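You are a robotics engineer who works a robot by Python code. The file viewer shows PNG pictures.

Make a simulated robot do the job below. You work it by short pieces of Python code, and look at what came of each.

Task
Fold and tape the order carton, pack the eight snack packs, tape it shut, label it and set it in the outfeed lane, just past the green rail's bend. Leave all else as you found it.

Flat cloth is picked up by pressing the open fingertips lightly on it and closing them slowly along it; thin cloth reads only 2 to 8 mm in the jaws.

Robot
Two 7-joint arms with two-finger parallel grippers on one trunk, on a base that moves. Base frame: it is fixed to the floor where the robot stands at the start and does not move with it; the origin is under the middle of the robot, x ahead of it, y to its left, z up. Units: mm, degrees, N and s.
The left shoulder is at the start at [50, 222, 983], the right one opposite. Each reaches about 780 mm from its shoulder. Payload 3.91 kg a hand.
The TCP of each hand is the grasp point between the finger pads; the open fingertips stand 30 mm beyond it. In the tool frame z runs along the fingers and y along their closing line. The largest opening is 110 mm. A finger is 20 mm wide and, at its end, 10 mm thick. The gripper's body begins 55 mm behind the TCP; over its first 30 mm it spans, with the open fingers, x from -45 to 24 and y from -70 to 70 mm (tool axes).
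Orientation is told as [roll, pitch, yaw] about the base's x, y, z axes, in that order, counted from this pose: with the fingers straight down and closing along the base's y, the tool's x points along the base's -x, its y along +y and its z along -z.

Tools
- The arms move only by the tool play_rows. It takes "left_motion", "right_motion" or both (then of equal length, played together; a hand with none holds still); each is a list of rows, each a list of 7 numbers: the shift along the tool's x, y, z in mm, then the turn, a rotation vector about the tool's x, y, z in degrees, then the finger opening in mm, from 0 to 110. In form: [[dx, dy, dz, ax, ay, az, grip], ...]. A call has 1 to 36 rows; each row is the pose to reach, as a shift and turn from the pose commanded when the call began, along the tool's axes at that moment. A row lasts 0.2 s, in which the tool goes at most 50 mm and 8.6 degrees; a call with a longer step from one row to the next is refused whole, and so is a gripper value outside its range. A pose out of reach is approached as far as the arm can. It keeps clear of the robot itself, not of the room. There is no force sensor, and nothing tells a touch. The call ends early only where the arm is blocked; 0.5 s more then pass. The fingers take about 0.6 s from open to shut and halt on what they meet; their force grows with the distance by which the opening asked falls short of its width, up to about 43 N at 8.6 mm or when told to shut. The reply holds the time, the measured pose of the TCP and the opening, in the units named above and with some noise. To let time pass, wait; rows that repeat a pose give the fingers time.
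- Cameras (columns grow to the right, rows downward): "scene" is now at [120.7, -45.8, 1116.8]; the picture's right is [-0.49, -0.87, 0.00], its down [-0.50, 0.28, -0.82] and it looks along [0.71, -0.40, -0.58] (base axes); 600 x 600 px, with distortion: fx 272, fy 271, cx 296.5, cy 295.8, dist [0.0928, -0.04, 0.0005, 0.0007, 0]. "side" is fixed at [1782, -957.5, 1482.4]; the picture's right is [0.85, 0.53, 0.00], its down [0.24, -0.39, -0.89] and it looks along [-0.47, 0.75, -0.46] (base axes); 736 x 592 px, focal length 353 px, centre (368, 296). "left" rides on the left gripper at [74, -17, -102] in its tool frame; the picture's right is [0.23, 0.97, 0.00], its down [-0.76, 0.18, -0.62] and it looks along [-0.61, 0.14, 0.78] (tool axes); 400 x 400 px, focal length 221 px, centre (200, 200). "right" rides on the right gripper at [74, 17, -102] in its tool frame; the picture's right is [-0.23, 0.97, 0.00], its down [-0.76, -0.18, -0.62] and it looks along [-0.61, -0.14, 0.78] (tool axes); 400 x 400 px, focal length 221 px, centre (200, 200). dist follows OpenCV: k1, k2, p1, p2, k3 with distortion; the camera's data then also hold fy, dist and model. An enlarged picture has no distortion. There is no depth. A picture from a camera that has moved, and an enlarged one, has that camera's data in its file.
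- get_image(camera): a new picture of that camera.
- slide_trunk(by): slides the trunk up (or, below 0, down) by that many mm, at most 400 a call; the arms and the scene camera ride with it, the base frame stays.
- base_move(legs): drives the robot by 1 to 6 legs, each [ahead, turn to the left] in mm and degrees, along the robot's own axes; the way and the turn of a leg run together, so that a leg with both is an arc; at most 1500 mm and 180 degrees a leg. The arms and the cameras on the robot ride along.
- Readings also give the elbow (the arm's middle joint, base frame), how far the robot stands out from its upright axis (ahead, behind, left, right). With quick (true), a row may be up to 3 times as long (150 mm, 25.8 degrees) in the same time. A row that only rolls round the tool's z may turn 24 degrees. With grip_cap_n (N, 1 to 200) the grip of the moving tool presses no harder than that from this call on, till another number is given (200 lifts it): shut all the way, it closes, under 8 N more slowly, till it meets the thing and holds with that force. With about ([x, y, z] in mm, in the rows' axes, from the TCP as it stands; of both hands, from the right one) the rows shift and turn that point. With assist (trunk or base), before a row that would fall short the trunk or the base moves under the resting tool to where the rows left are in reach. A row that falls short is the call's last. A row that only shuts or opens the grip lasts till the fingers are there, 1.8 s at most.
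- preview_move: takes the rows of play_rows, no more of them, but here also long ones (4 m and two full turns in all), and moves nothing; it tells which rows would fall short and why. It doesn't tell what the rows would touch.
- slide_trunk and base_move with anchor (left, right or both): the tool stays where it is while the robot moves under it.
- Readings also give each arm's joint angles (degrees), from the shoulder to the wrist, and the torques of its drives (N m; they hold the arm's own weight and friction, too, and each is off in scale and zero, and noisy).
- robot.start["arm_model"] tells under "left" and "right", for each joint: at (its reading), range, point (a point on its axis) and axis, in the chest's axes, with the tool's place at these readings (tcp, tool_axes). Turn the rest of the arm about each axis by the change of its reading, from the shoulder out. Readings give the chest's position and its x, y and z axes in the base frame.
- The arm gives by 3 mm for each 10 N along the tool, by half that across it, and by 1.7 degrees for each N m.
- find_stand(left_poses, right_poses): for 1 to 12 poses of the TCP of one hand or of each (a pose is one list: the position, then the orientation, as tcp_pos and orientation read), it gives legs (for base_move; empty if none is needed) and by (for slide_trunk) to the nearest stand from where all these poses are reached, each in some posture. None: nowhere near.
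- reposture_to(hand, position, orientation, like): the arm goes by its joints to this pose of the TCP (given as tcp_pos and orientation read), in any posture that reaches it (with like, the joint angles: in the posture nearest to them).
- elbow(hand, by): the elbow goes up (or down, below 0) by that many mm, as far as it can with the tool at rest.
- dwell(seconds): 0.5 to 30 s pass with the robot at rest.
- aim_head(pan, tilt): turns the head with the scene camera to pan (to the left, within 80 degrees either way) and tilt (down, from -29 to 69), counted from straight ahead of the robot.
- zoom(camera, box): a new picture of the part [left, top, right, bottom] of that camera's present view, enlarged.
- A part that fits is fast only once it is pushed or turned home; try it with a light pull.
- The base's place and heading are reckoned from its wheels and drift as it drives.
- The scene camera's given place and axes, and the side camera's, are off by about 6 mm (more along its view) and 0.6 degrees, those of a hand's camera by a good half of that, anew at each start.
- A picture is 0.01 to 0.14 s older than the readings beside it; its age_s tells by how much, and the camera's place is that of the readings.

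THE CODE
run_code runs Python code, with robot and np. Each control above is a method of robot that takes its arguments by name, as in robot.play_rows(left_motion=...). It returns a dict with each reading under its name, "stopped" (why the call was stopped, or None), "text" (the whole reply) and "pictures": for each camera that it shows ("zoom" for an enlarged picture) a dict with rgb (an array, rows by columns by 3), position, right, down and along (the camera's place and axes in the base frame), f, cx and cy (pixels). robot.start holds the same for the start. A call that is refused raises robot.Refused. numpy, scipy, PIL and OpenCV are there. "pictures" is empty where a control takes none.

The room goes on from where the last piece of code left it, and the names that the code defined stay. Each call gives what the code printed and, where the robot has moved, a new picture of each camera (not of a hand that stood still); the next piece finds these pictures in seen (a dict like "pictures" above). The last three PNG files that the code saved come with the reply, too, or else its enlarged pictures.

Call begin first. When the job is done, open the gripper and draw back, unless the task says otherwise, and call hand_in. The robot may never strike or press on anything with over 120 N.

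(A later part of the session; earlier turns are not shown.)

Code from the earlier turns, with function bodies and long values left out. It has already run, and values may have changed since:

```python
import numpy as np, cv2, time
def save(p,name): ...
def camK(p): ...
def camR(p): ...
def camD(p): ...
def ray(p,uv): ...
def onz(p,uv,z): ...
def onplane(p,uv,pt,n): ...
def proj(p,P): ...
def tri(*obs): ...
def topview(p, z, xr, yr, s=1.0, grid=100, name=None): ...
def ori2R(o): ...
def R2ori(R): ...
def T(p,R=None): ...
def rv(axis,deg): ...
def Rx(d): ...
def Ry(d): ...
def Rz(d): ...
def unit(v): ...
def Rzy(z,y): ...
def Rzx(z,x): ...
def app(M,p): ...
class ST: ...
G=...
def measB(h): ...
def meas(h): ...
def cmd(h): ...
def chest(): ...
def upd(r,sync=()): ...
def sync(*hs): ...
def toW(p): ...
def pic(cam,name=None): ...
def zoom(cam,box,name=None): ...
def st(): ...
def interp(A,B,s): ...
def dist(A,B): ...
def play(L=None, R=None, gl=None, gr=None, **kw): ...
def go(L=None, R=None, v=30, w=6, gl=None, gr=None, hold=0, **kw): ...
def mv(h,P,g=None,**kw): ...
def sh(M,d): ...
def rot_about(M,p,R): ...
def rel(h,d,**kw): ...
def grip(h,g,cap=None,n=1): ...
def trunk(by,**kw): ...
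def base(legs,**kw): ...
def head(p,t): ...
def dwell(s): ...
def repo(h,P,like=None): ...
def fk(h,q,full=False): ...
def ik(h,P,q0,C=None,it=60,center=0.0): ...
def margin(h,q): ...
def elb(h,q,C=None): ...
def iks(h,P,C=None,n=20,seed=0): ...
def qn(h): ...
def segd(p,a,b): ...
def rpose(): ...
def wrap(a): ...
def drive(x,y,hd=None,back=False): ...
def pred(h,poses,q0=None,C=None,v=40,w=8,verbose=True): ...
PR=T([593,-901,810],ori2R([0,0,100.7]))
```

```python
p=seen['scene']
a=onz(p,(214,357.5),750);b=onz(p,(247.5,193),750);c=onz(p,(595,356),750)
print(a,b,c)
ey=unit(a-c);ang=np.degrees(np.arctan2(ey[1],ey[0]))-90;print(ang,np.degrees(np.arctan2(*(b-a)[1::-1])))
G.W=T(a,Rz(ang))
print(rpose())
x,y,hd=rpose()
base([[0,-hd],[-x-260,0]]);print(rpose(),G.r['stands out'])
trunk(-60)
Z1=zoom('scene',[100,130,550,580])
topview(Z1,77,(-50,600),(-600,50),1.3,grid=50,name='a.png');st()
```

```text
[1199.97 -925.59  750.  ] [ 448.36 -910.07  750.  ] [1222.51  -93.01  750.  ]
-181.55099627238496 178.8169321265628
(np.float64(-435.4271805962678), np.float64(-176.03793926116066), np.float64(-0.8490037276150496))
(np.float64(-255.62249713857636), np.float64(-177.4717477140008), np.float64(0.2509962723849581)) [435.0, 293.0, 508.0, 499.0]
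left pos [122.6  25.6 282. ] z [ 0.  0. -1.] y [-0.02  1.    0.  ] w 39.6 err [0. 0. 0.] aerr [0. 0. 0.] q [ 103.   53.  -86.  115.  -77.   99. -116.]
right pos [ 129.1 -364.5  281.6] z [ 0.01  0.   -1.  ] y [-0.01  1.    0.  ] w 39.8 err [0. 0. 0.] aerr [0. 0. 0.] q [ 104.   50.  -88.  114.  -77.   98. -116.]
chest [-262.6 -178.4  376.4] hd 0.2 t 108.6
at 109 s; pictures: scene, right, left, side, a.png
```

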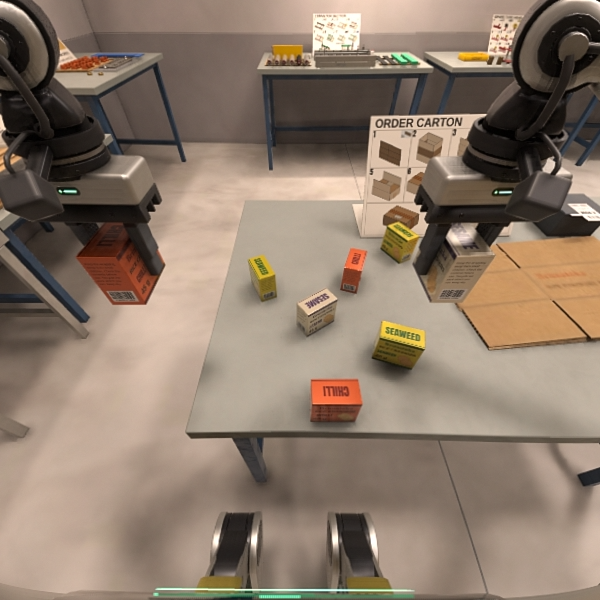

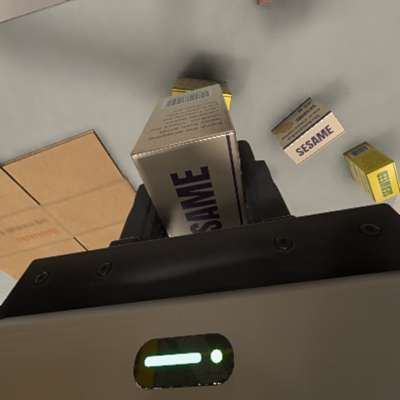

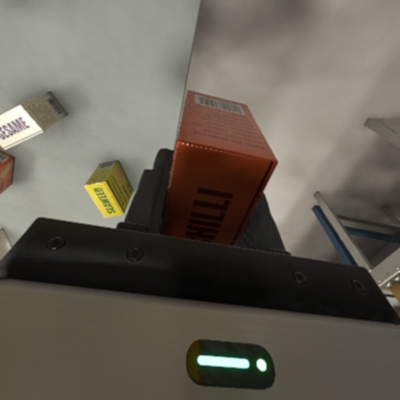

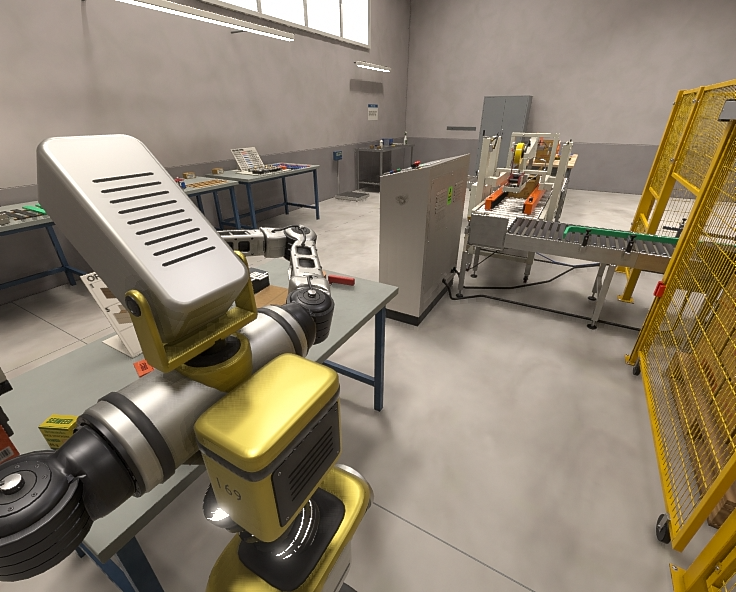

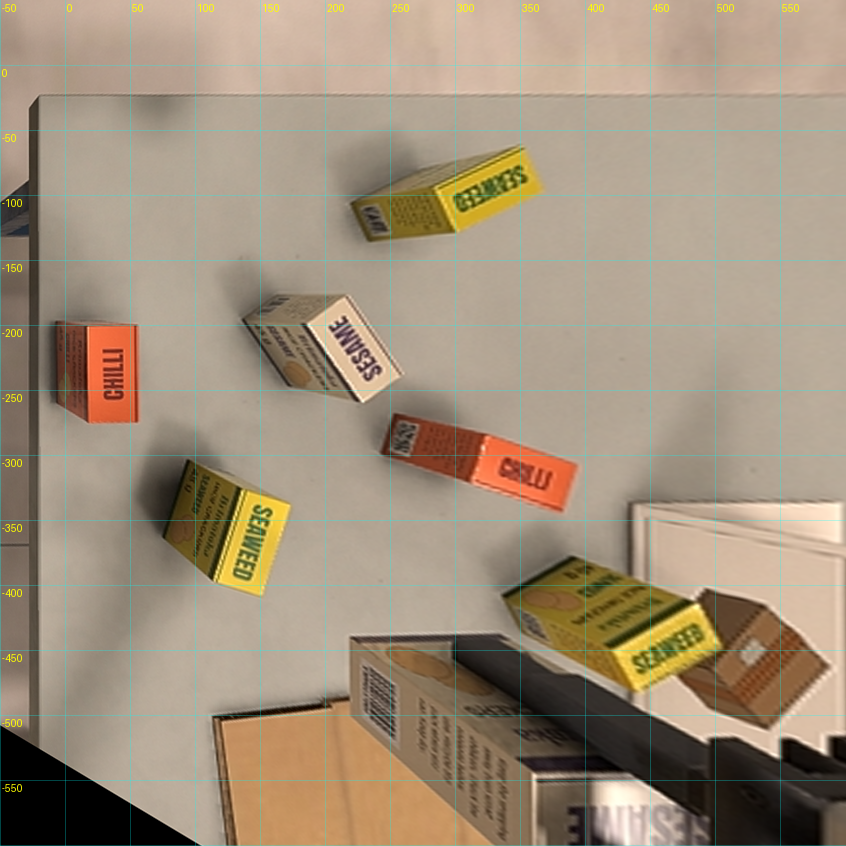

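```python
def D(x,y,z,yaw=0,pitch=0,roll=0): return T([x,y,z],ori2R([roll,pitch,yaw]))
mv('left',[D(170,-70,160),D(170,-70,75)],v=30);mv('left',D(170,-70,60),v=6)
grip('left',70);mv('left',[D(170,-70,160),D(130,60,260)],v=30)
mv('right',[D(65,-115,170),D(65,-115,75)],v=30);mv('right',D(65,-115,60),v=6)
grip('right',70);mv('right',[D(65,-115,170),D(130,-400,280)],v=30)
st()
```

```text
left pos [129.2  60.6 259.6] z [ 0.  0. -1.] y [0. 1. 0.] w 69.9 err [-0.8  0.6 -0.4] aerr [ 0.2 -0.  -0. ] q [  98.   58.  -87.  115.  -82.   98. -123.]
right pos [ 130.6 -401.9  277.4] z [-0.01  0.01 -1.  ] y [-0.    1.    0.01] w 69.7 err [ 0.6 -1.9 -2.6] aerr [0.4 0.3 0.1] q [ 102.   56.  -88.  114.  -78.   98. -121.]
chest [-262.2 -178.3  383.6] hd 0.2 t 123.3
at 123 s; pictures: scene, right, left, side
```

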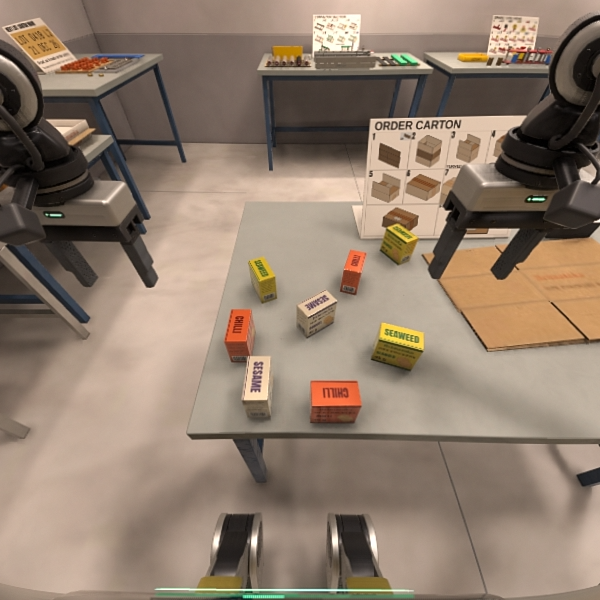

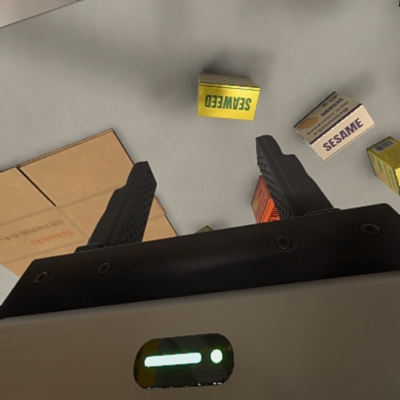

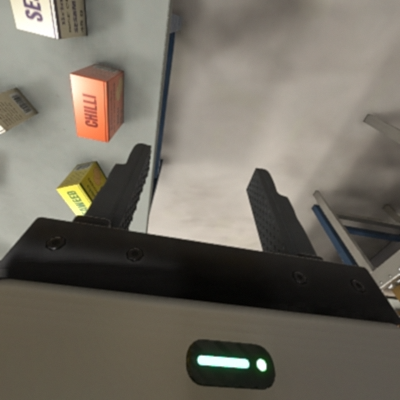

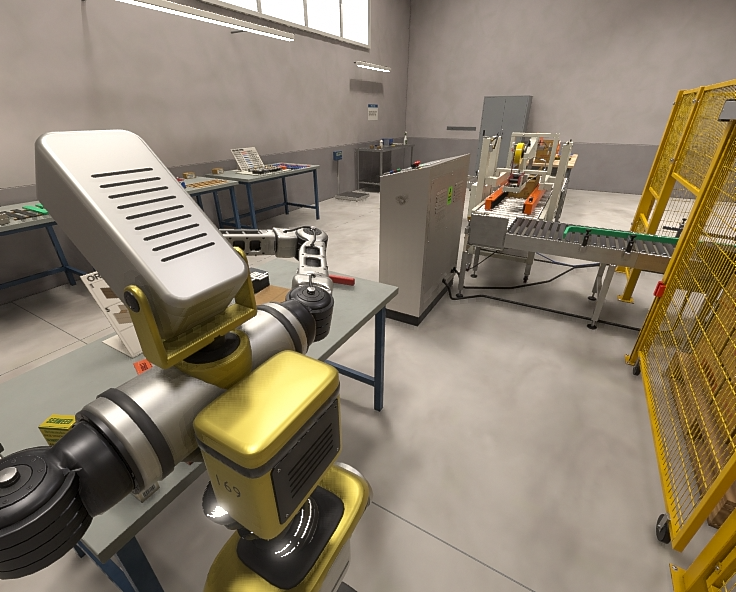

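```python
base([[-170,0]])
drive(-430,-780,0)
head(0,50)
```

```text
robot [-420.4 -775.7    0.4] [440.0, 293.0, 527.0, 521.0]
at 137 s; pictures: scene, right, left, side
```

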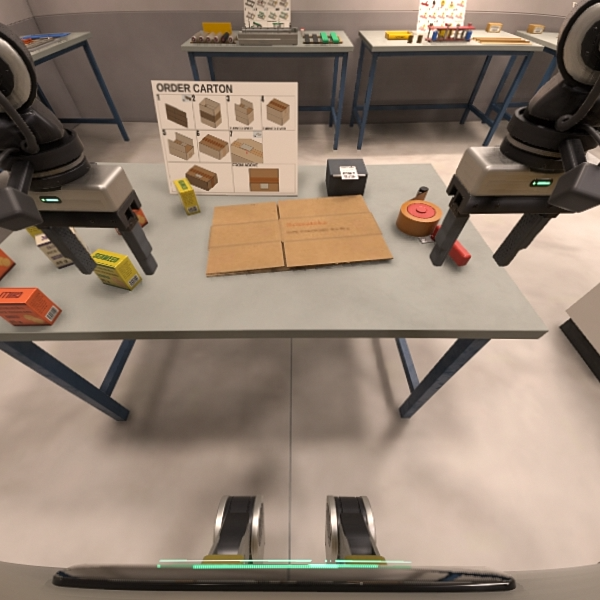

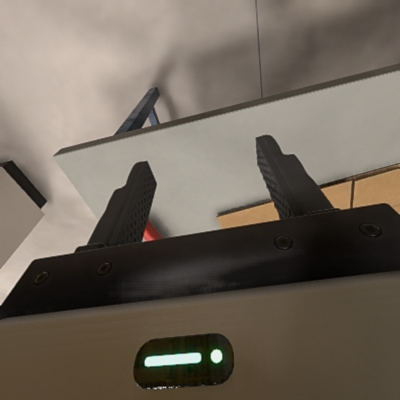

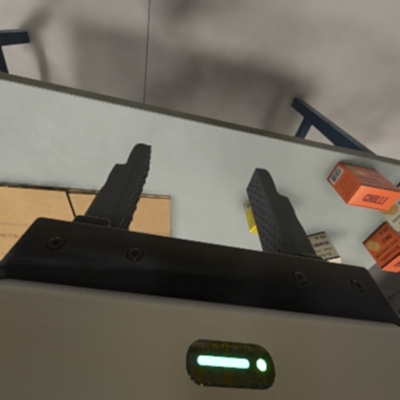

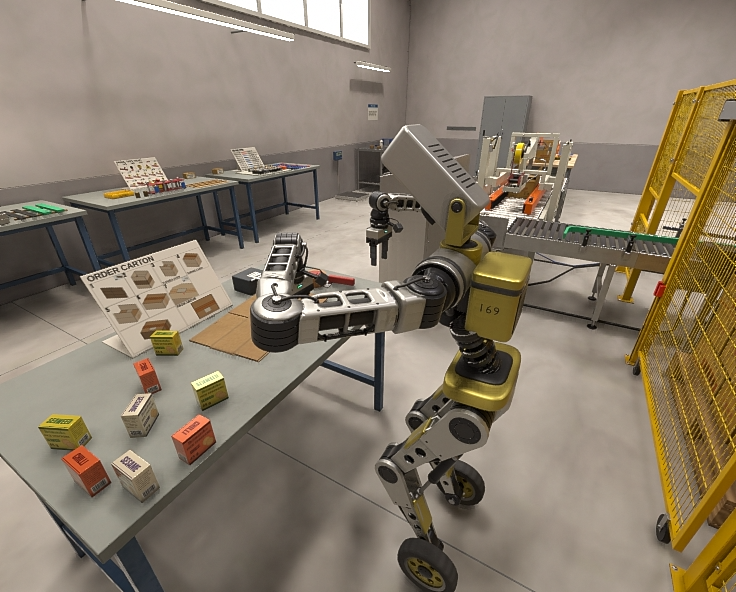

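```python
base([[170,0]]);print(rpose())
head(0,35)
p=pic('scene');
uv=proj(p,[[650,-350,260],[580,-790,0]]);print(uv)
zoom('scene',[uv[0,0]-10,uv[0,1]-20,uv[1,0]+10,uv[0,1]-20+uv[1,0]-uv[0,0]+20],'a.png')
uv=proj(p,[170,-780,0]);Z1=zoom('scene',[uv[0]-50,uv[1]-50,uv[0]+50,uv[1]+50],'b.png')
Z1=zoom('scene',[150,170,550,570])
topview(Z1,7,(0,700),(-1330,-480),1.2,grid=50,name='c.png')
```

```text
(np.float64(-251.25647257945388), np.float64(-778.3737262675329), np.float64(0.15099627238496444))
[[144.56 212.43]
 [301.91 302.58]]
at 140 s; pictures: scene, right, left, side, a.png, b.png, c.png
```

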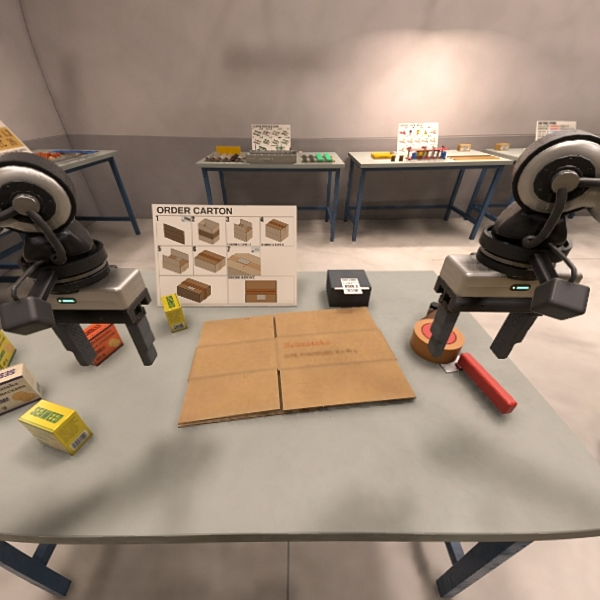

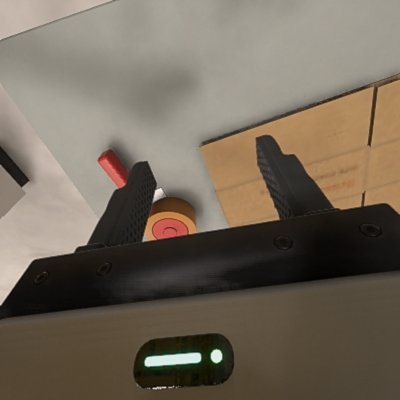

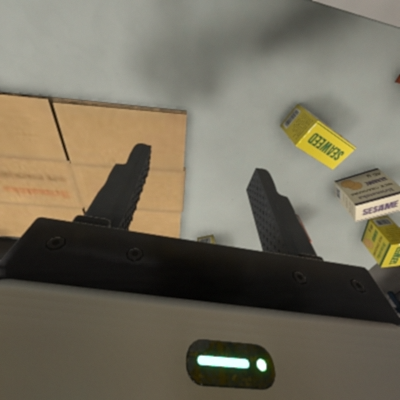

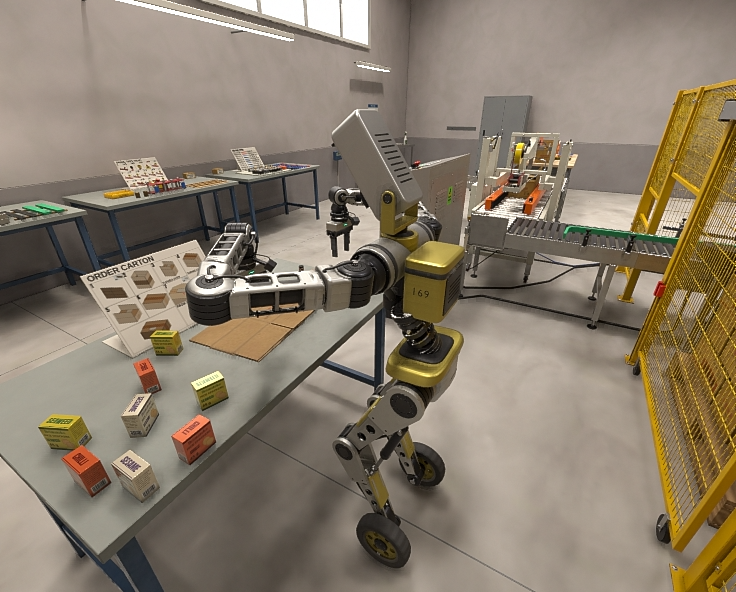

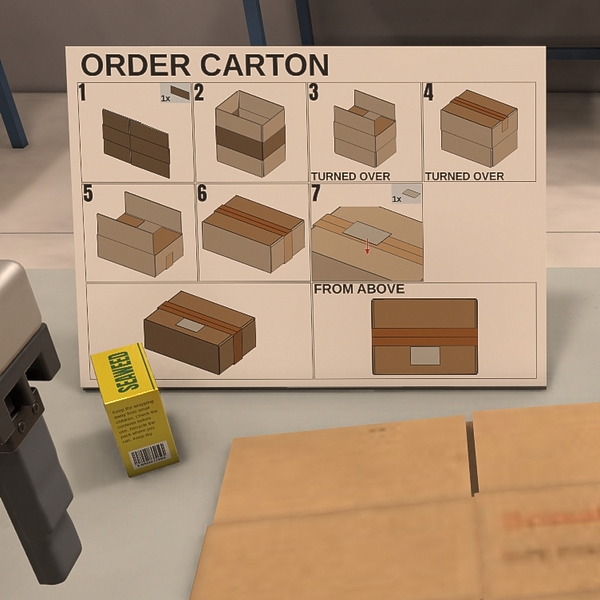

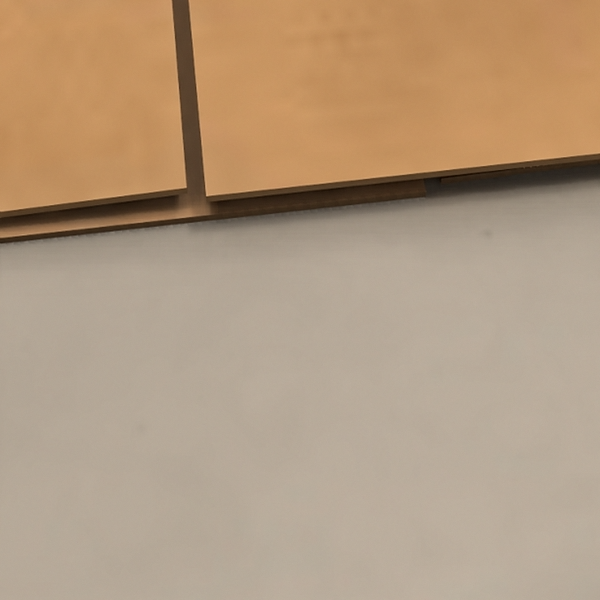

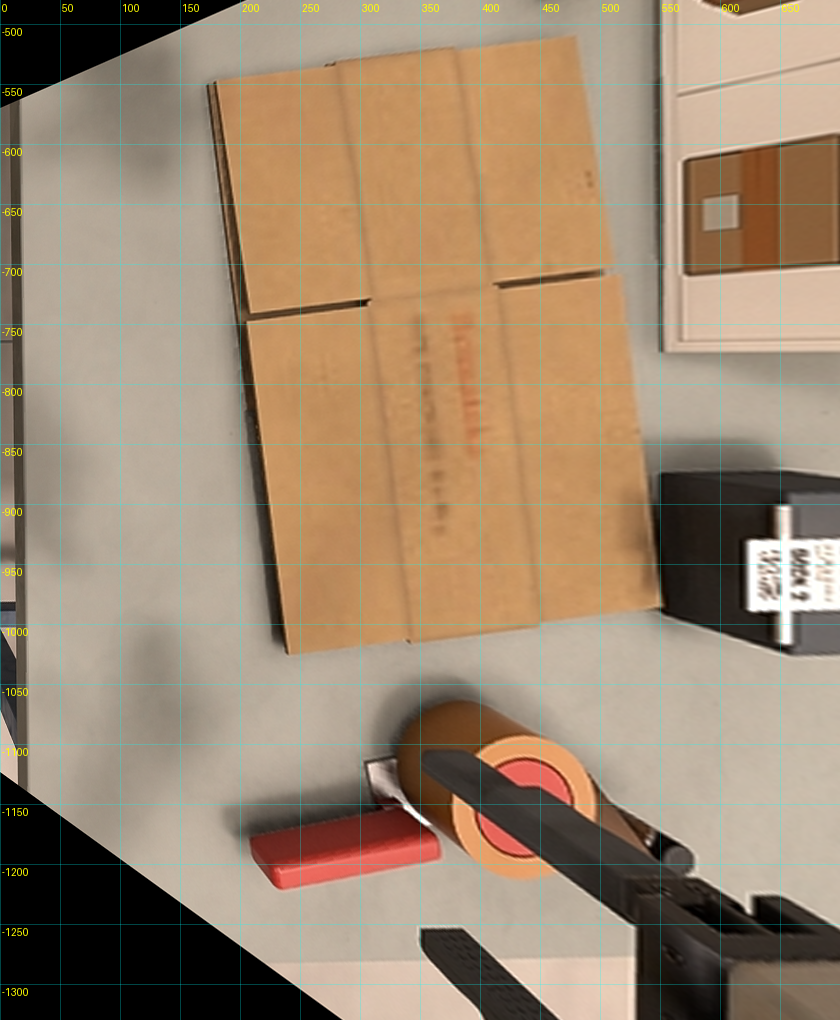

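```python
head(0,50)
PLv=D(110,-640,50,0,-30);PRv=D(130,-900,50,0,-30)
print(PLv[:3,2])
pred('left',[PLv]);pred('right',[PRv])
go(L=PLv,R=PRv,gl=110,gr=110);st()
pl=pic('left');pr=pic('right')
uv=proj(pl,[195,-680,5]);print(uv);ZL=zoom('left',[uv[0]-70,uv[1]-70,uv[0]+70,uv[1]+70],'a.png')
uv=proj(pr,[215,-860,5]);print(uv);ZR=zoom('right',[uv[0]-70,uv[1]-70,uv[0]+70,uv[1]+70],'b.png')
```

```text
[ 0.5   0.   -0.87]
left [  74.   42. -114.  129. -153.   77.  -77.] err 0.0 minmargin 11 elb [  20. -369.  313.]
right [  74.   39. -111.  125. -150.   77.  -79.] err 0.0 minmargin 14 elb [   32. -1173.   308.]
left pos [ 110.3 -640.5   49.7] z [ 0.5   0.   -0.87] y [-0.  1.  0.] w 109.8 err [ 0.3 -0.5 -0.3] aerr [0.1 0.  0.1] q [  70.   43. -108.  130. -153.   80.  -81.]
right pos [ 132.  -899.4   49.1] z [ 0.5   0.   -0.87] y [0. 1. 0.] w 109.8 err [ 2.   0.6 -0.9] aerr [ 0.1  0.2 -0.1] q [  73.   40. -109.  126. -150.   77.  -80.]
chest [-250.8 -776.4  377.8] hd 0.3 t 143.4
[149.01 176.77]
[252.44 175.58]
at 143 s; pictures: scene, right, left, side, a.png, b.png
```

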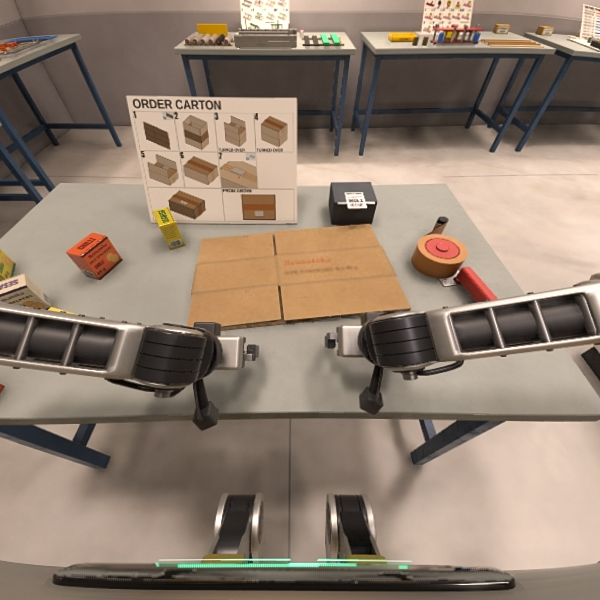

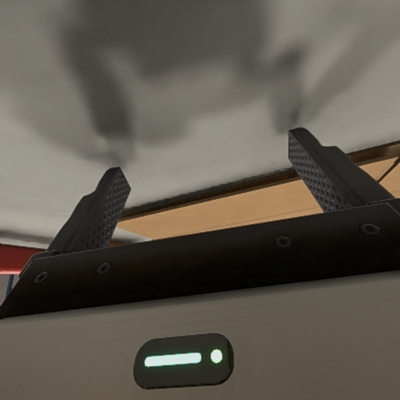

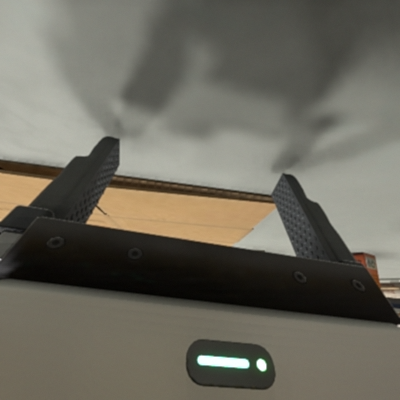

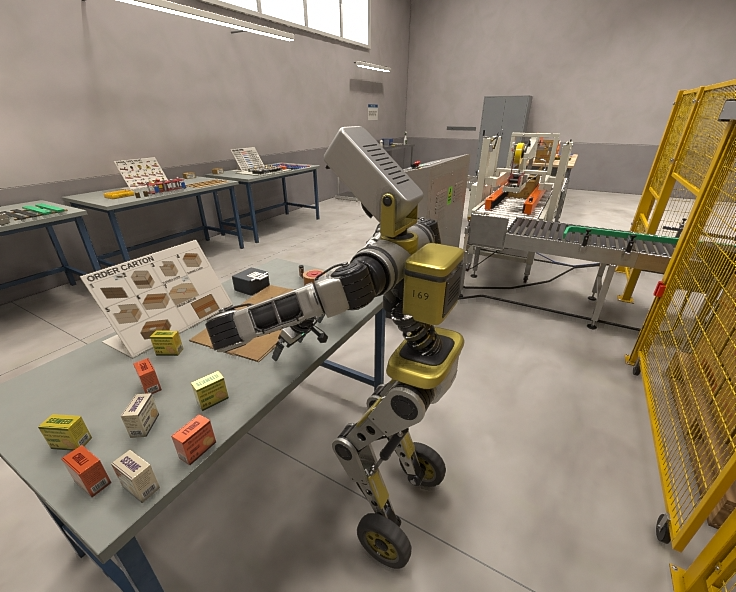

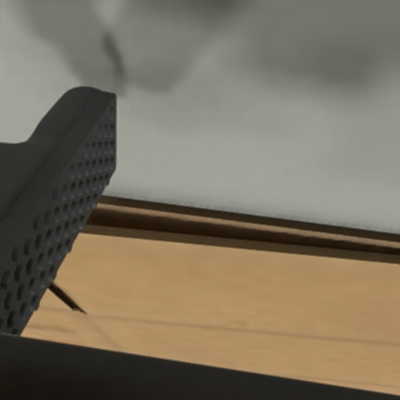

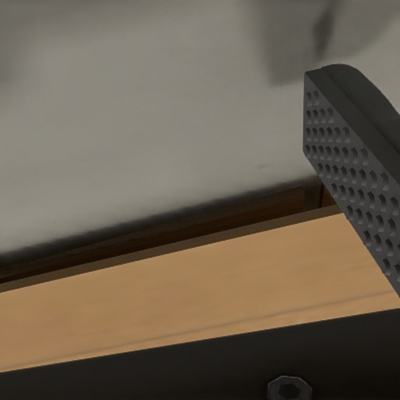

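```python
def tq(h): return np.array(G.r[h+'_joint torques'])
def force(h,t0):
    q=qn(h);E,pts,axs=fk(h,q,True);J=np.cross(axs,(E[:3,3]-pts)/1000)  # 7x3
    F=np.linalg.lstsq(J,tq(h)-t0,rcond=None)[0]
    return chest()[:3,:3]@F   # force applied by the hand
def probe(h,d,n,step=1.0,thr=None,verbose=True):
    d=unit(d);t0=None;out=[]
    for i in range(n):
        P=sh(cmd(h),d*step)
        ok=play(L=[P]) if h=='left' else play(R=[P])
        if t0 is None: t0=tq(h);e0=(cmd(h)[:3,3]-meas(h)[:3,3])@d
        F=force(h,t0);e=(cmd(h)[:3,3]-meas(h)[:3,3])@d-e0
        if verbose: print(i,cmd(h)[:3,3].round(1),meas(h)[:3,3].round(1),'lag %.1f'%e,'F',F.round(1))
        if not ok or (thr and F@d>thr) or e>5: break
    return F
go(L=[D(110,-640,110,0,-20),D(120,-600,60)],R=[D(130,-900,110,0,-20),D(130,-950,60)],gl=0,gr=0)
sync();go(L=D(120,-600,40),R=D(130,-950,40),v=8)
probe('left',[0,0,-1],14,1.0,thr=9);rel('left',[0,0,30])
probe('right',[0,0,-1],14,1.0,thr=9);rel('right',[0,0,30]);st()
```

```text
0 [ 120. -600.   39.] [ 120.9 -600.1   39.3] lag 0.0 F [0. 0. 0.]
1 [ 120. -600.   38.] [ 120.7 -600.3   39.2] lag 0.9 F [ 2.  -2.6 -5.2]
2 [ 120. -600.   37.] [ 120.8 -600.4   39.2] lag 1.9 F [ 1.4 -3.1 -8.1]
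3 [ 120. -600.   36.] [ 120.7 -600.6   39.2] lag 2.9 F [ 1.1 -2.2 -9.7]
0 [ 130. -950.   39.] [ 129.5 -949.6   38.5] lag 0.0 F [0. 0. 0.]
1 [ 130. -950.   38.] [ 129.5 -949.6   38.5] lag 1.0 F [ 2.8  1.3 -5.5]
2 [ 130. -950.   37.] [ 129.5 -949.6   38.5] lag 2.0 F [ 2.2  1.6 -6.5]
3 [ 130. -950.   36.] [ 129.4 -949.6   38.5] lag 3.0 F [ 3.3  2.3 -9.1]
left pos [ 121.1 -600.8   66.4] z [-0.    0.01 -1.  ] y [0.   1.   0.01] w 0.0 err [ 1.1 -0.8  0.4] aerr [ 0.6  0.1 -0. ] q [  77.   48.  -99.  115. -106.   78. -110.]
right pos [ 129.7 -950.2   64.2] z [-0.01 -0.   -1.  ] y [-0.  1. -0.] w 0.0 err [-0.3 -0.2 -1.8] aerr [-0.1  0.3  0.1] q [  79.   47. -102.  114. -105.   76. -111.]
chest [-251.1 -777.8  376.7] hd 0.3 t 152.9
at 153 s; pictures: scene, right, left, side
```

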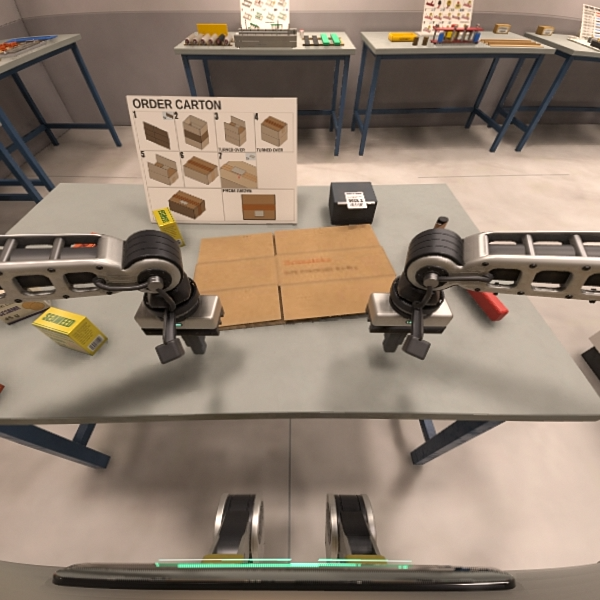

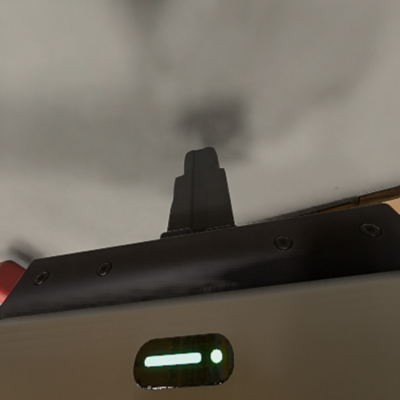

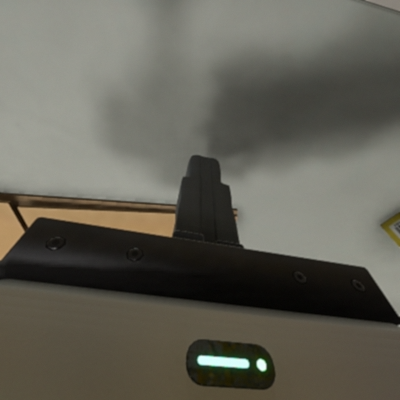

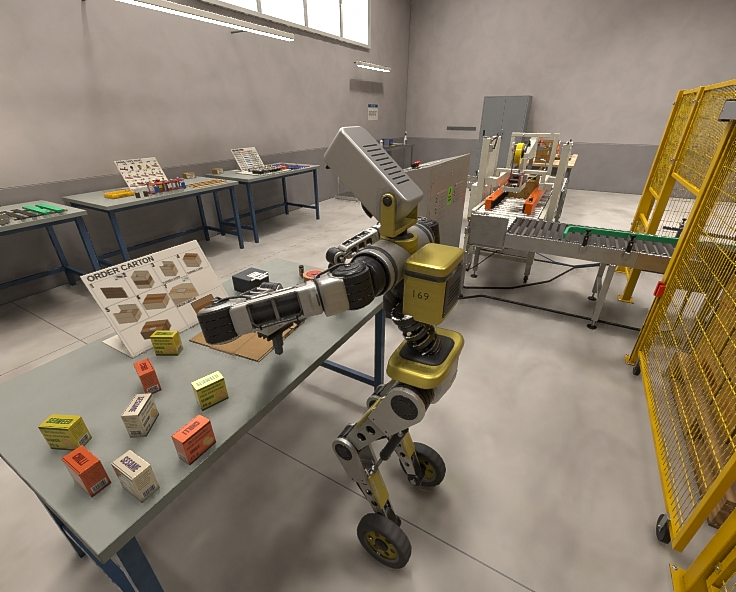

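```python
sync();go(L=D(120,-600,50),R=D(130,-950,50),v=8)
probe('left',[0,0,-1],14,1.5,thr=9);rel('left',[0,0,30])
sync();mv('right',D(130,-950,50),g=100);sync()
probe('right',[0,0,-1],18,1.5,thr=9);rel('right',[0,0,30]);st()
```

```text
0 [ 120.  -600.    48.5] [ 120.9 -598.9   48.8] lag 0.0 F [0. 0. 0.]
1 [ 120. -600.   47.] [ 119.6 -599.5   46.4] lag -0.9 F [ 1.  -0.7 -2.2]
2 [ 120.  -600.    45.5] [ 121.7 -599.9   44.9] lag -0.9 F [-0.1 -0.2 -0.3]
3 [ 120. -600.   44.] [ 121.7 -600.    43.4] lag -0.9 F [ 0.6  0.1 -0.4]
4 [ 120.  -600.    42.5] [ 119.2 -599.8   43.8] lag 1.0 F [-0.  -0.2 -0.4]
5 [ 120. -600.   41.] [ 119.8 -600.    40.6] lag -0.7 F [ 0.4 -0.3 -0.3]
6 [ 120.  -600.    39.5] [ 119.9 -600.1   40.1] lag 0.3 F [-0.8  0.4  0.1]
7 [ 120. -600.   38.] [ 119.9 -600.1   40.1] lag 1.8 F [ 1.7 -0.2 -6.1]
8 [ 120.  -600.    36.5] [ 119.9 -600.1   40.1] lag 3.3 F [  3.1  -2.4 -11.6]
0 [ 130.2 -950.    48.5] [ 130.  -951.3   48.9] lag 0.0 F [0. 0. 0.]
1 [ 130.2 -950.    47. ] [ 130.3 -950.6   46.8] lag -0.6 F [-0.9 -0.   0.8]
2 [ 130.2 -950.    45.5] [ 129.7 -951.3   46.6] lag 0.7 F [-0.4  0.  -0. ]
3 [ 130.2 -950.    44. ] [ 130.8 -950.3   44.7] lag 0.3 F [-0.7 -0.2  1. ]
4 [ 130.2 -950.    42.5] [ 130.5 -951.1   42.7] lag -0.2 F [-0.   0.1 -0. ]
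5 [ 130.2 -950.    41. ] [ 131.1 -951.5   41.8] lag 0.4 F [-0.1  0.   0.6]
6 [ 130.2 -950.    39.5] [ 131.1 -951.2   40.8] lag 0.9 F [ 0.   0.2 -0.4]
7 [ 130.2 -950.    38. ] [ 131.1 -951.1   40.7] lag 2.3 F [-0.5 -0.7 -1.4]
8 [ 130.2 -950.    36.5] [ 131.2 -951.    40.7] lag 3.8 F [ 1.2  1.1 -6.8]
9 [ 130.2 -950.    35. ] [ 131.2 -951.    40.7] lag 5.3 F [ 0.5 -1.8 -7.2]
left pos [ 119.7 -598.8   66.1] z [ 0.   -0.01 -1.  ] y [-0.    1.   -0.01] w 0.0 err [ 0.1  0.1 -0.1] aerr [-0.   0.1  0.1] q [  78.   48. -100.  116. -106.   76. -110.]
right pos [ 129.9 -952.2   66.3] z [ 0. -0. -1.] y [-0.  1. -0.] w 100.0 err [-0.3 -2.2  1.3] aerr [-0.1 -0.  -0. ] q [  80.   48. -103.  114. -104.   75. -111.]
chest [-250.1 -777.4  376.2] hd 0.3 t 165.1
at 165 s; pictures: scene, right, side
```

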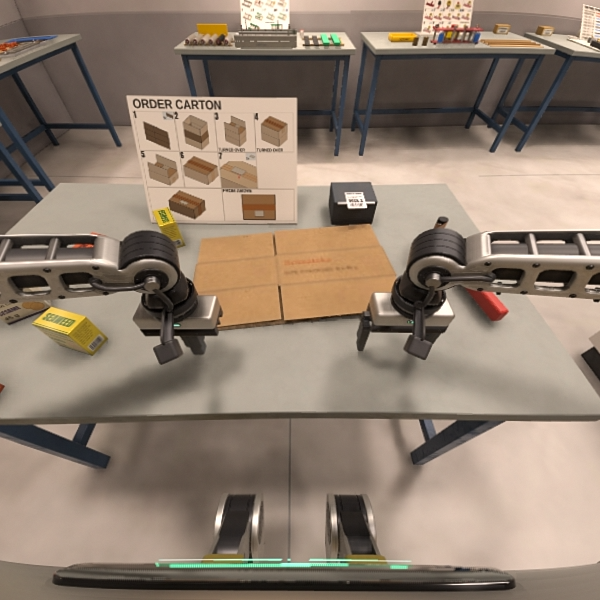

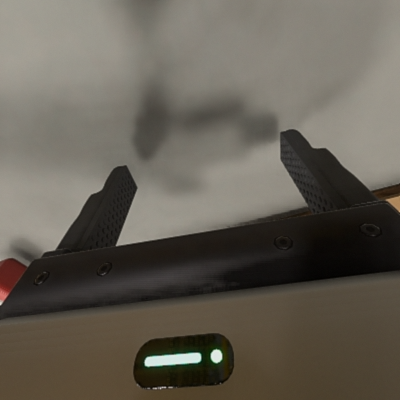

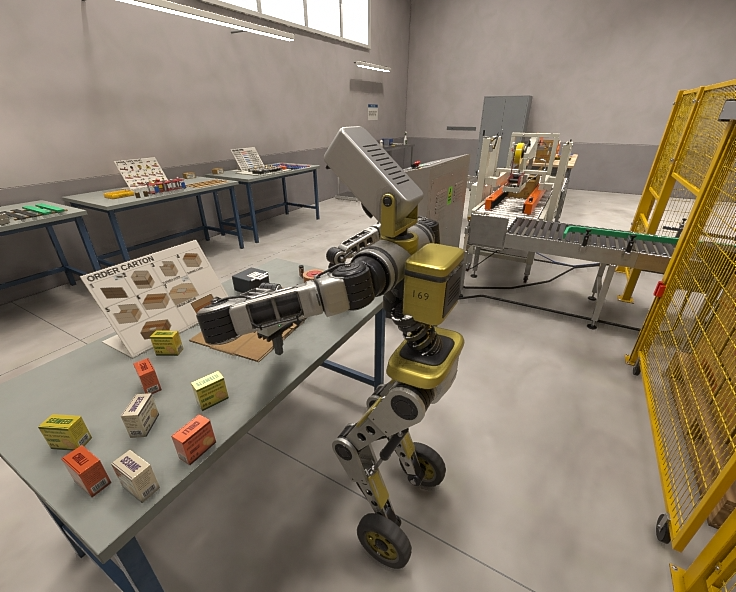

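```python
G.W=sh(G.W,[0,0,10]);sync()
LED=np.array([24,7.6,-88.])
def findled(cam,h,half=22):
    p=pic(cam);uv=proj(p,app(meas(h),LED));H,Wd=p['rgb'].shape[:2]
    if not(half<uv[0]<Wd-half and half<uv[1]<H-half): return None
    if (app(meas(h),LED)-p['position'])@p['along']<50: return None
    z=zoom(cam,[uv[0]-half*1.5,uv[1]-half*1.5,uv[0]+half*1.5,uv[1]+half*1.5]) if (half*1.5<uv[0]<Wd-half*1.5 and half*1.5<uv[1]<H-half*1.5) else None
    if z is None: return None
    a=z['rgb'].astype(int);m=((a[...,1]>190)&(a[...,1]-a[...,0]>12)).astype('u1')
    m=cv2.morphologyEx(m,cv2.MORPH_CLOSE,np.ones((3,3),'u1'))
    cs,_=cv2.findContours(m,cv2.RETR_EXTERNAL,cv2.CHAIN_APPROX_NONE)
    cs=sorted([c for c in cs if cv2.contourArea(c)>15],key=cv2.contourArea,reverse=True)
    if len(cs)<2: return ('fail',z,len(cs))
    M=cv2.moments(cs[1]);c=np.array([M['m10'],M['m01']])/M['m00']+0.5
    return ('ok',z,c,meas(h),cam,h)
go(L=D(130,-650,150),R=D(130,-900,150),gl=0,gr=0)
o=findled('scene','left');print(o[0],o[2]);save(o[1],'a.png');print(proj(o[1],app(meas('left'),LED)))
```

```text
fail 0
[303.02 308.91]
at 168 s; pictures: scene, right, left, side, a.png
```

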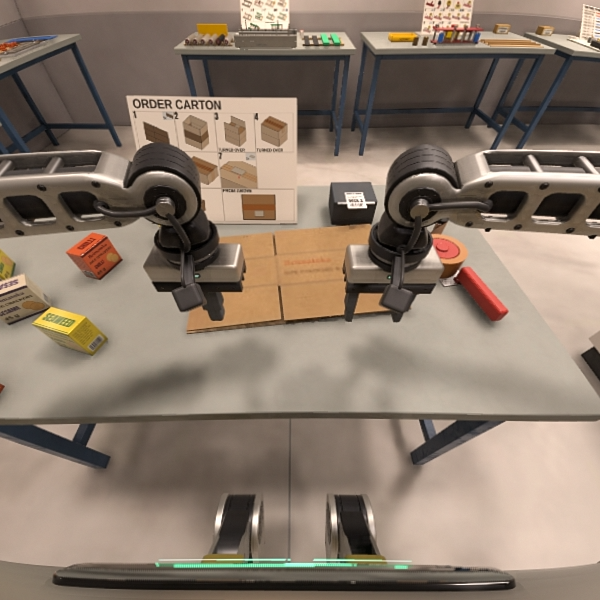

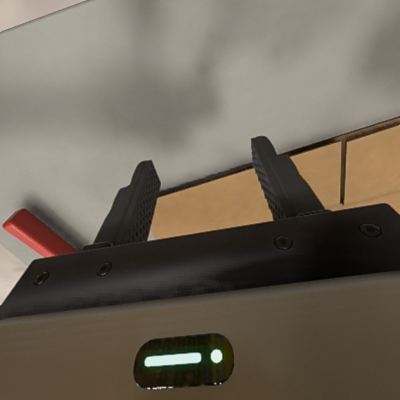

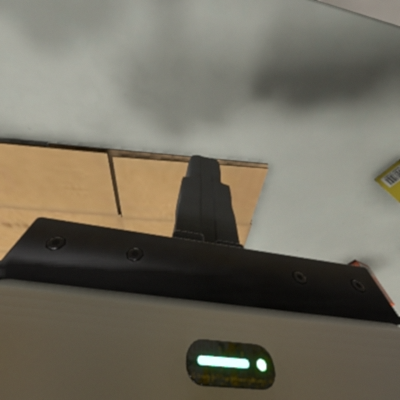

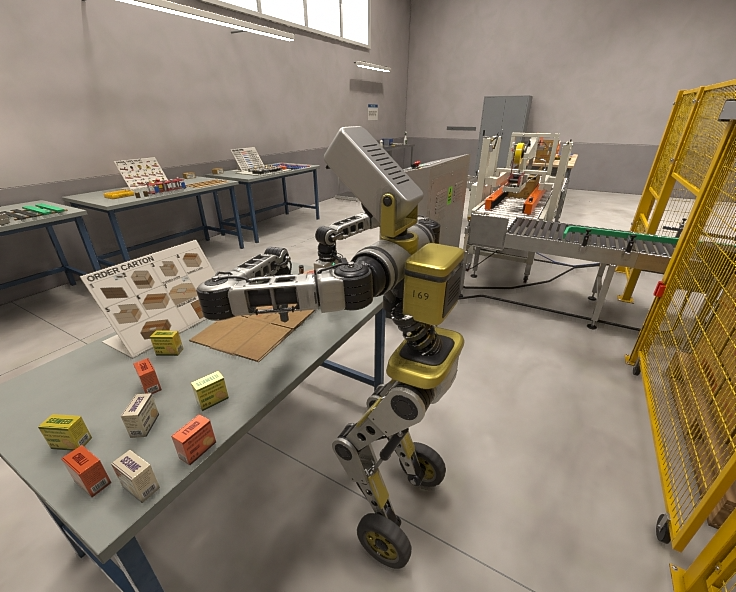

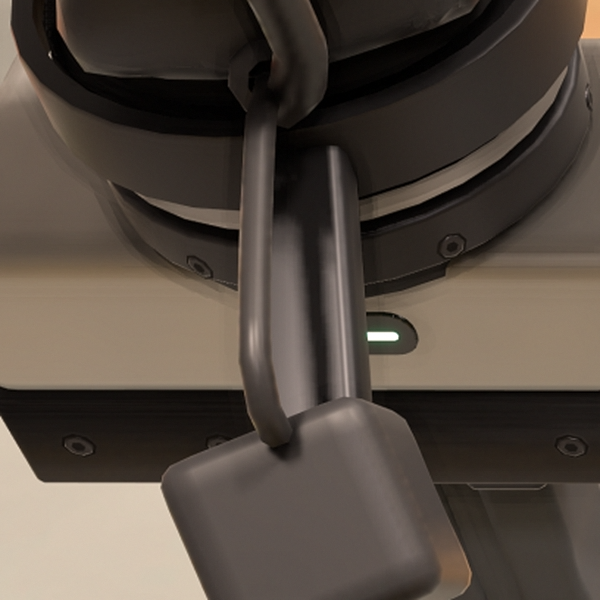

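```python
print(G.r['right_width']);grip('right',0);print(G.r['right_width'])
obs=[]
rs=np.random.RandomState(1)
poses=[(D(150,-600,150,-15,10),D(150,-950,150,15,10),(0,50)),
(D(250,-560,200,-10,0),D(250,-1000,200,10,0),(0,40)),
(D(280,-620,120,-20,0),D(280,-930,120,20,0),(10,55)),
(D(130,-520,260,0,0),D(130,-1040,260,0,0),(0,30)),
(D(80,-620,200,-10,10),D(80,-930,200,10,10),(-15,45)),
(D(60,-560,100,0,10),D(60,-1000,100,0,10),(0,62)),
(D(220,-660,300,-25,0),D(220,-900,300,25,0),(15,25)),
(D(200,-500,160,10,0),D(200,-1060,160,-10,0),(-10,45))]
for a,b,hd in poses:
    go(L=a,R=b)
    for hh in (hd,(hd[0]+20,hd[1]-12),(hd[0]-20,min(68,hd[1]+8))):
        head(*hh)
        for h in('left','right'):
            o=findled('scene',h,half=16)
            if o and o[0]=='ok': obs.append(o)
print(len(obs))
for o in obs: print(o[5],(o[2]-proj(o[1],app(o[3],LED))).round(0),end='; ')
head(0,50)
```

```text
70.1
24.3
1
left [-2. 35.];
at 219 s; pictures: scene, right, left, side, 250_zoom.png, 252_zoom.png, 256_zoom.png
```

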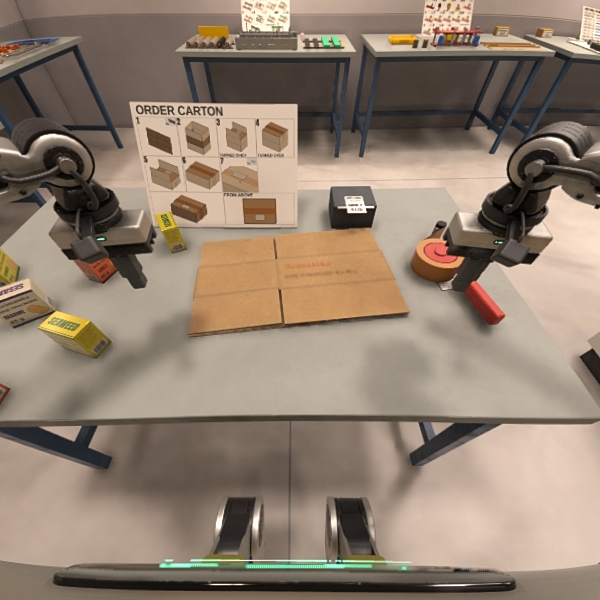

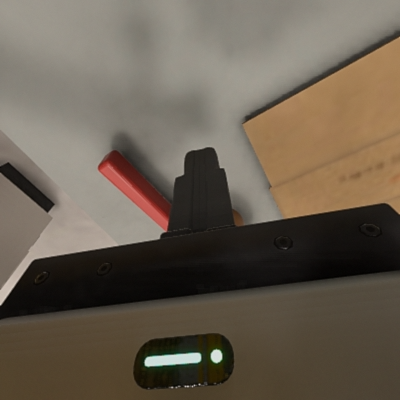

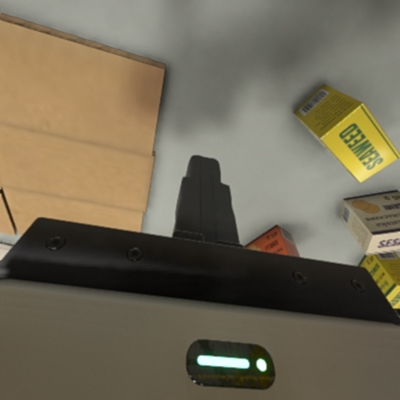

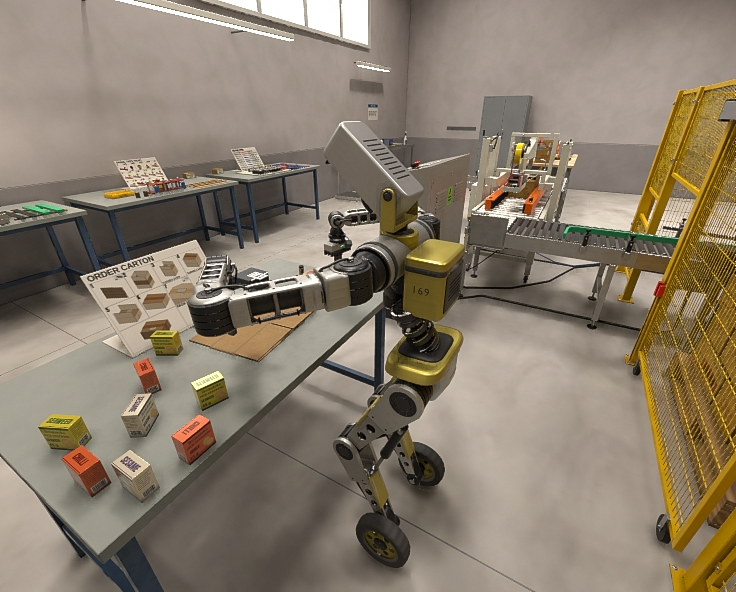

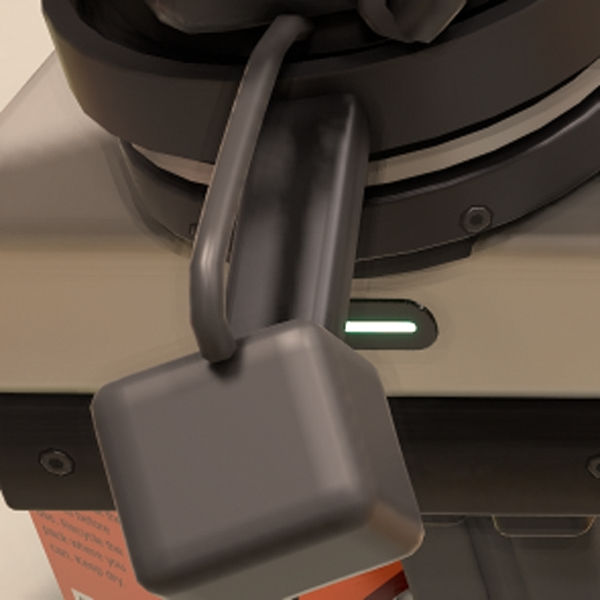

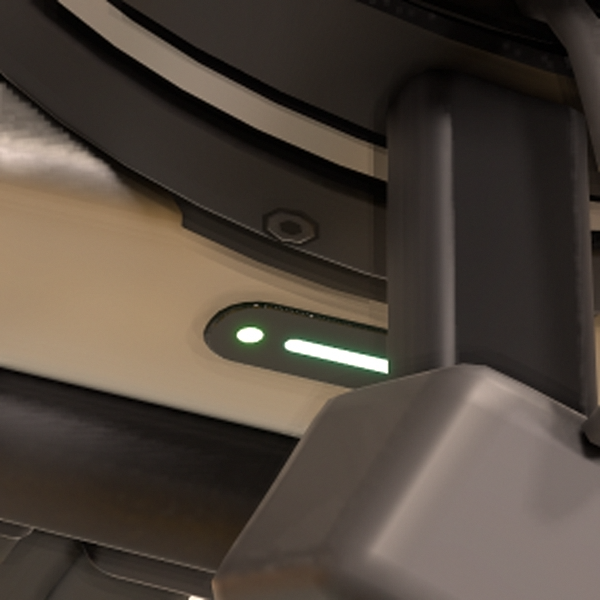

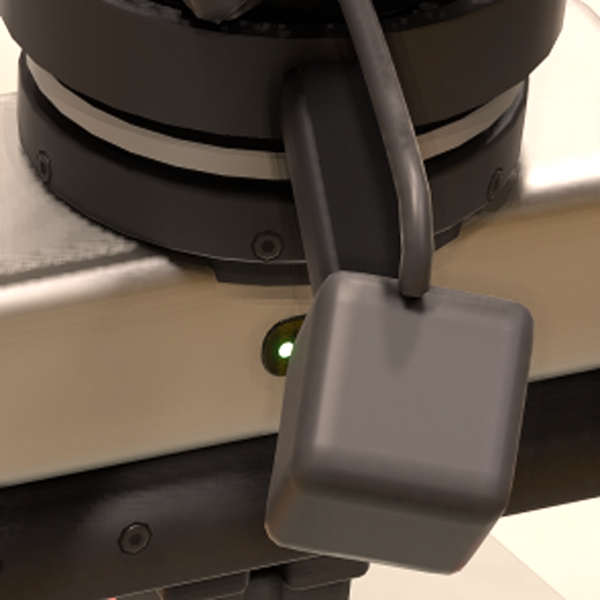

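```python
def ledblobs(z):
    a=z['rgb'].astype(int);g=((a[...,1]-a[...,0]>25)&(a[...,1]>70)).astype('u1')
    m=((a[...,1]>200)&(a[...,1]>=a[...,0]-2)&(a[...,2]>150)).astype('u1')
    n,lab,stt,cen=cv2.connectedComponentsWithStats(m)
    out=[]
    for i in range(1,n):
        if stt[i,4]<20: continue
        ring=cv2.dilate((lab==i).astype('u1'),np.ones((5,5),'u1'))-(lab==i)
        if g[ring>0].mean()>0.3: out.append((stt[i,4],cen[i]+0.5))
    return sorted(out,key=lambda o:-o[0])
def findled(cam,h,half=24):
    p=pic(cam);X=app(meas(h),LED);uv=proj(p,X);H,Wd=p['rgb'].shape[:2]
    if not(half<uv[0]<Wd-half and half<uv[1]<H-half) or (X-p['position'])@p['along']<50: return None
    z=zoom(cam,[uv[0]-half,uv[1]-half,uv[0]+half,uv[1]+half]);b=ledblobs(z)
    if len(b)!=2 or not 3.2<b[0][0]/b[1][0]<7: return ('fail',z,b)
    return ('ok',z,b[1][1],meas(h),cam,h,b[0][1])
LED=np.array([25,8,-85.])
obs=[];fails=[]
poses=[(D(150,-600,150,25,0),D(150,-950,150,-25,0),(0,50)),
(D(250,-560,200,25,-10),D(250,-1000,200,-25,-10),(0,40)),
(D(280,-620,120,35,0),D(280,-930,120,-35,0),(10,55)),
(D(130,-520,260,10,0),D(130,-1040,260,-10,0),(0,30)),
(D(80,-620,200,20,0),D(80,-930,200,-20,0),(-15,45)),
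(D(60,-560,100,15,0),D(60,-1000,100,-15,0),(0,62)),
(D(220,-660,300,35,0),D(220,-900,300,-35,0),(15,25)),
(D(200,-500,160,20,0),D(200,-1060,160,-20,0),(-10,45))]
for a,b,hd in poses:
    sync();go(L=a,R=b)
    for hh in ((hd[0]+15,hd[1]-12),(hd[0]-15,min(68,hd[1]+8))):
        head(*hh)
        for h in('left','right'):
            o=findled('scene',h)
            if o: (obs if o[0]=='ok' else fails).append(o)
print(len(obs),len(fails))
for o in obs: print(o[5],(o[2]-proj(o[1],app(o[3],LED))).round(0),end='; ')
head(0,50)
save(np.hstack([cv2.resize(o[1]['rgb'],(250,250)) for o in (obs[:2]+fails[:2])]),'a.png')
```

```text
7 20
left [-5. -7.]; right [-14.  29.]; left [ 9. 16.]; right [-30.  16.]; left [-20.  -9.]; left [ 1. -5.]; right [-21.  14.];
at 257 s; pictures: scene, right, left, side, a.png
```

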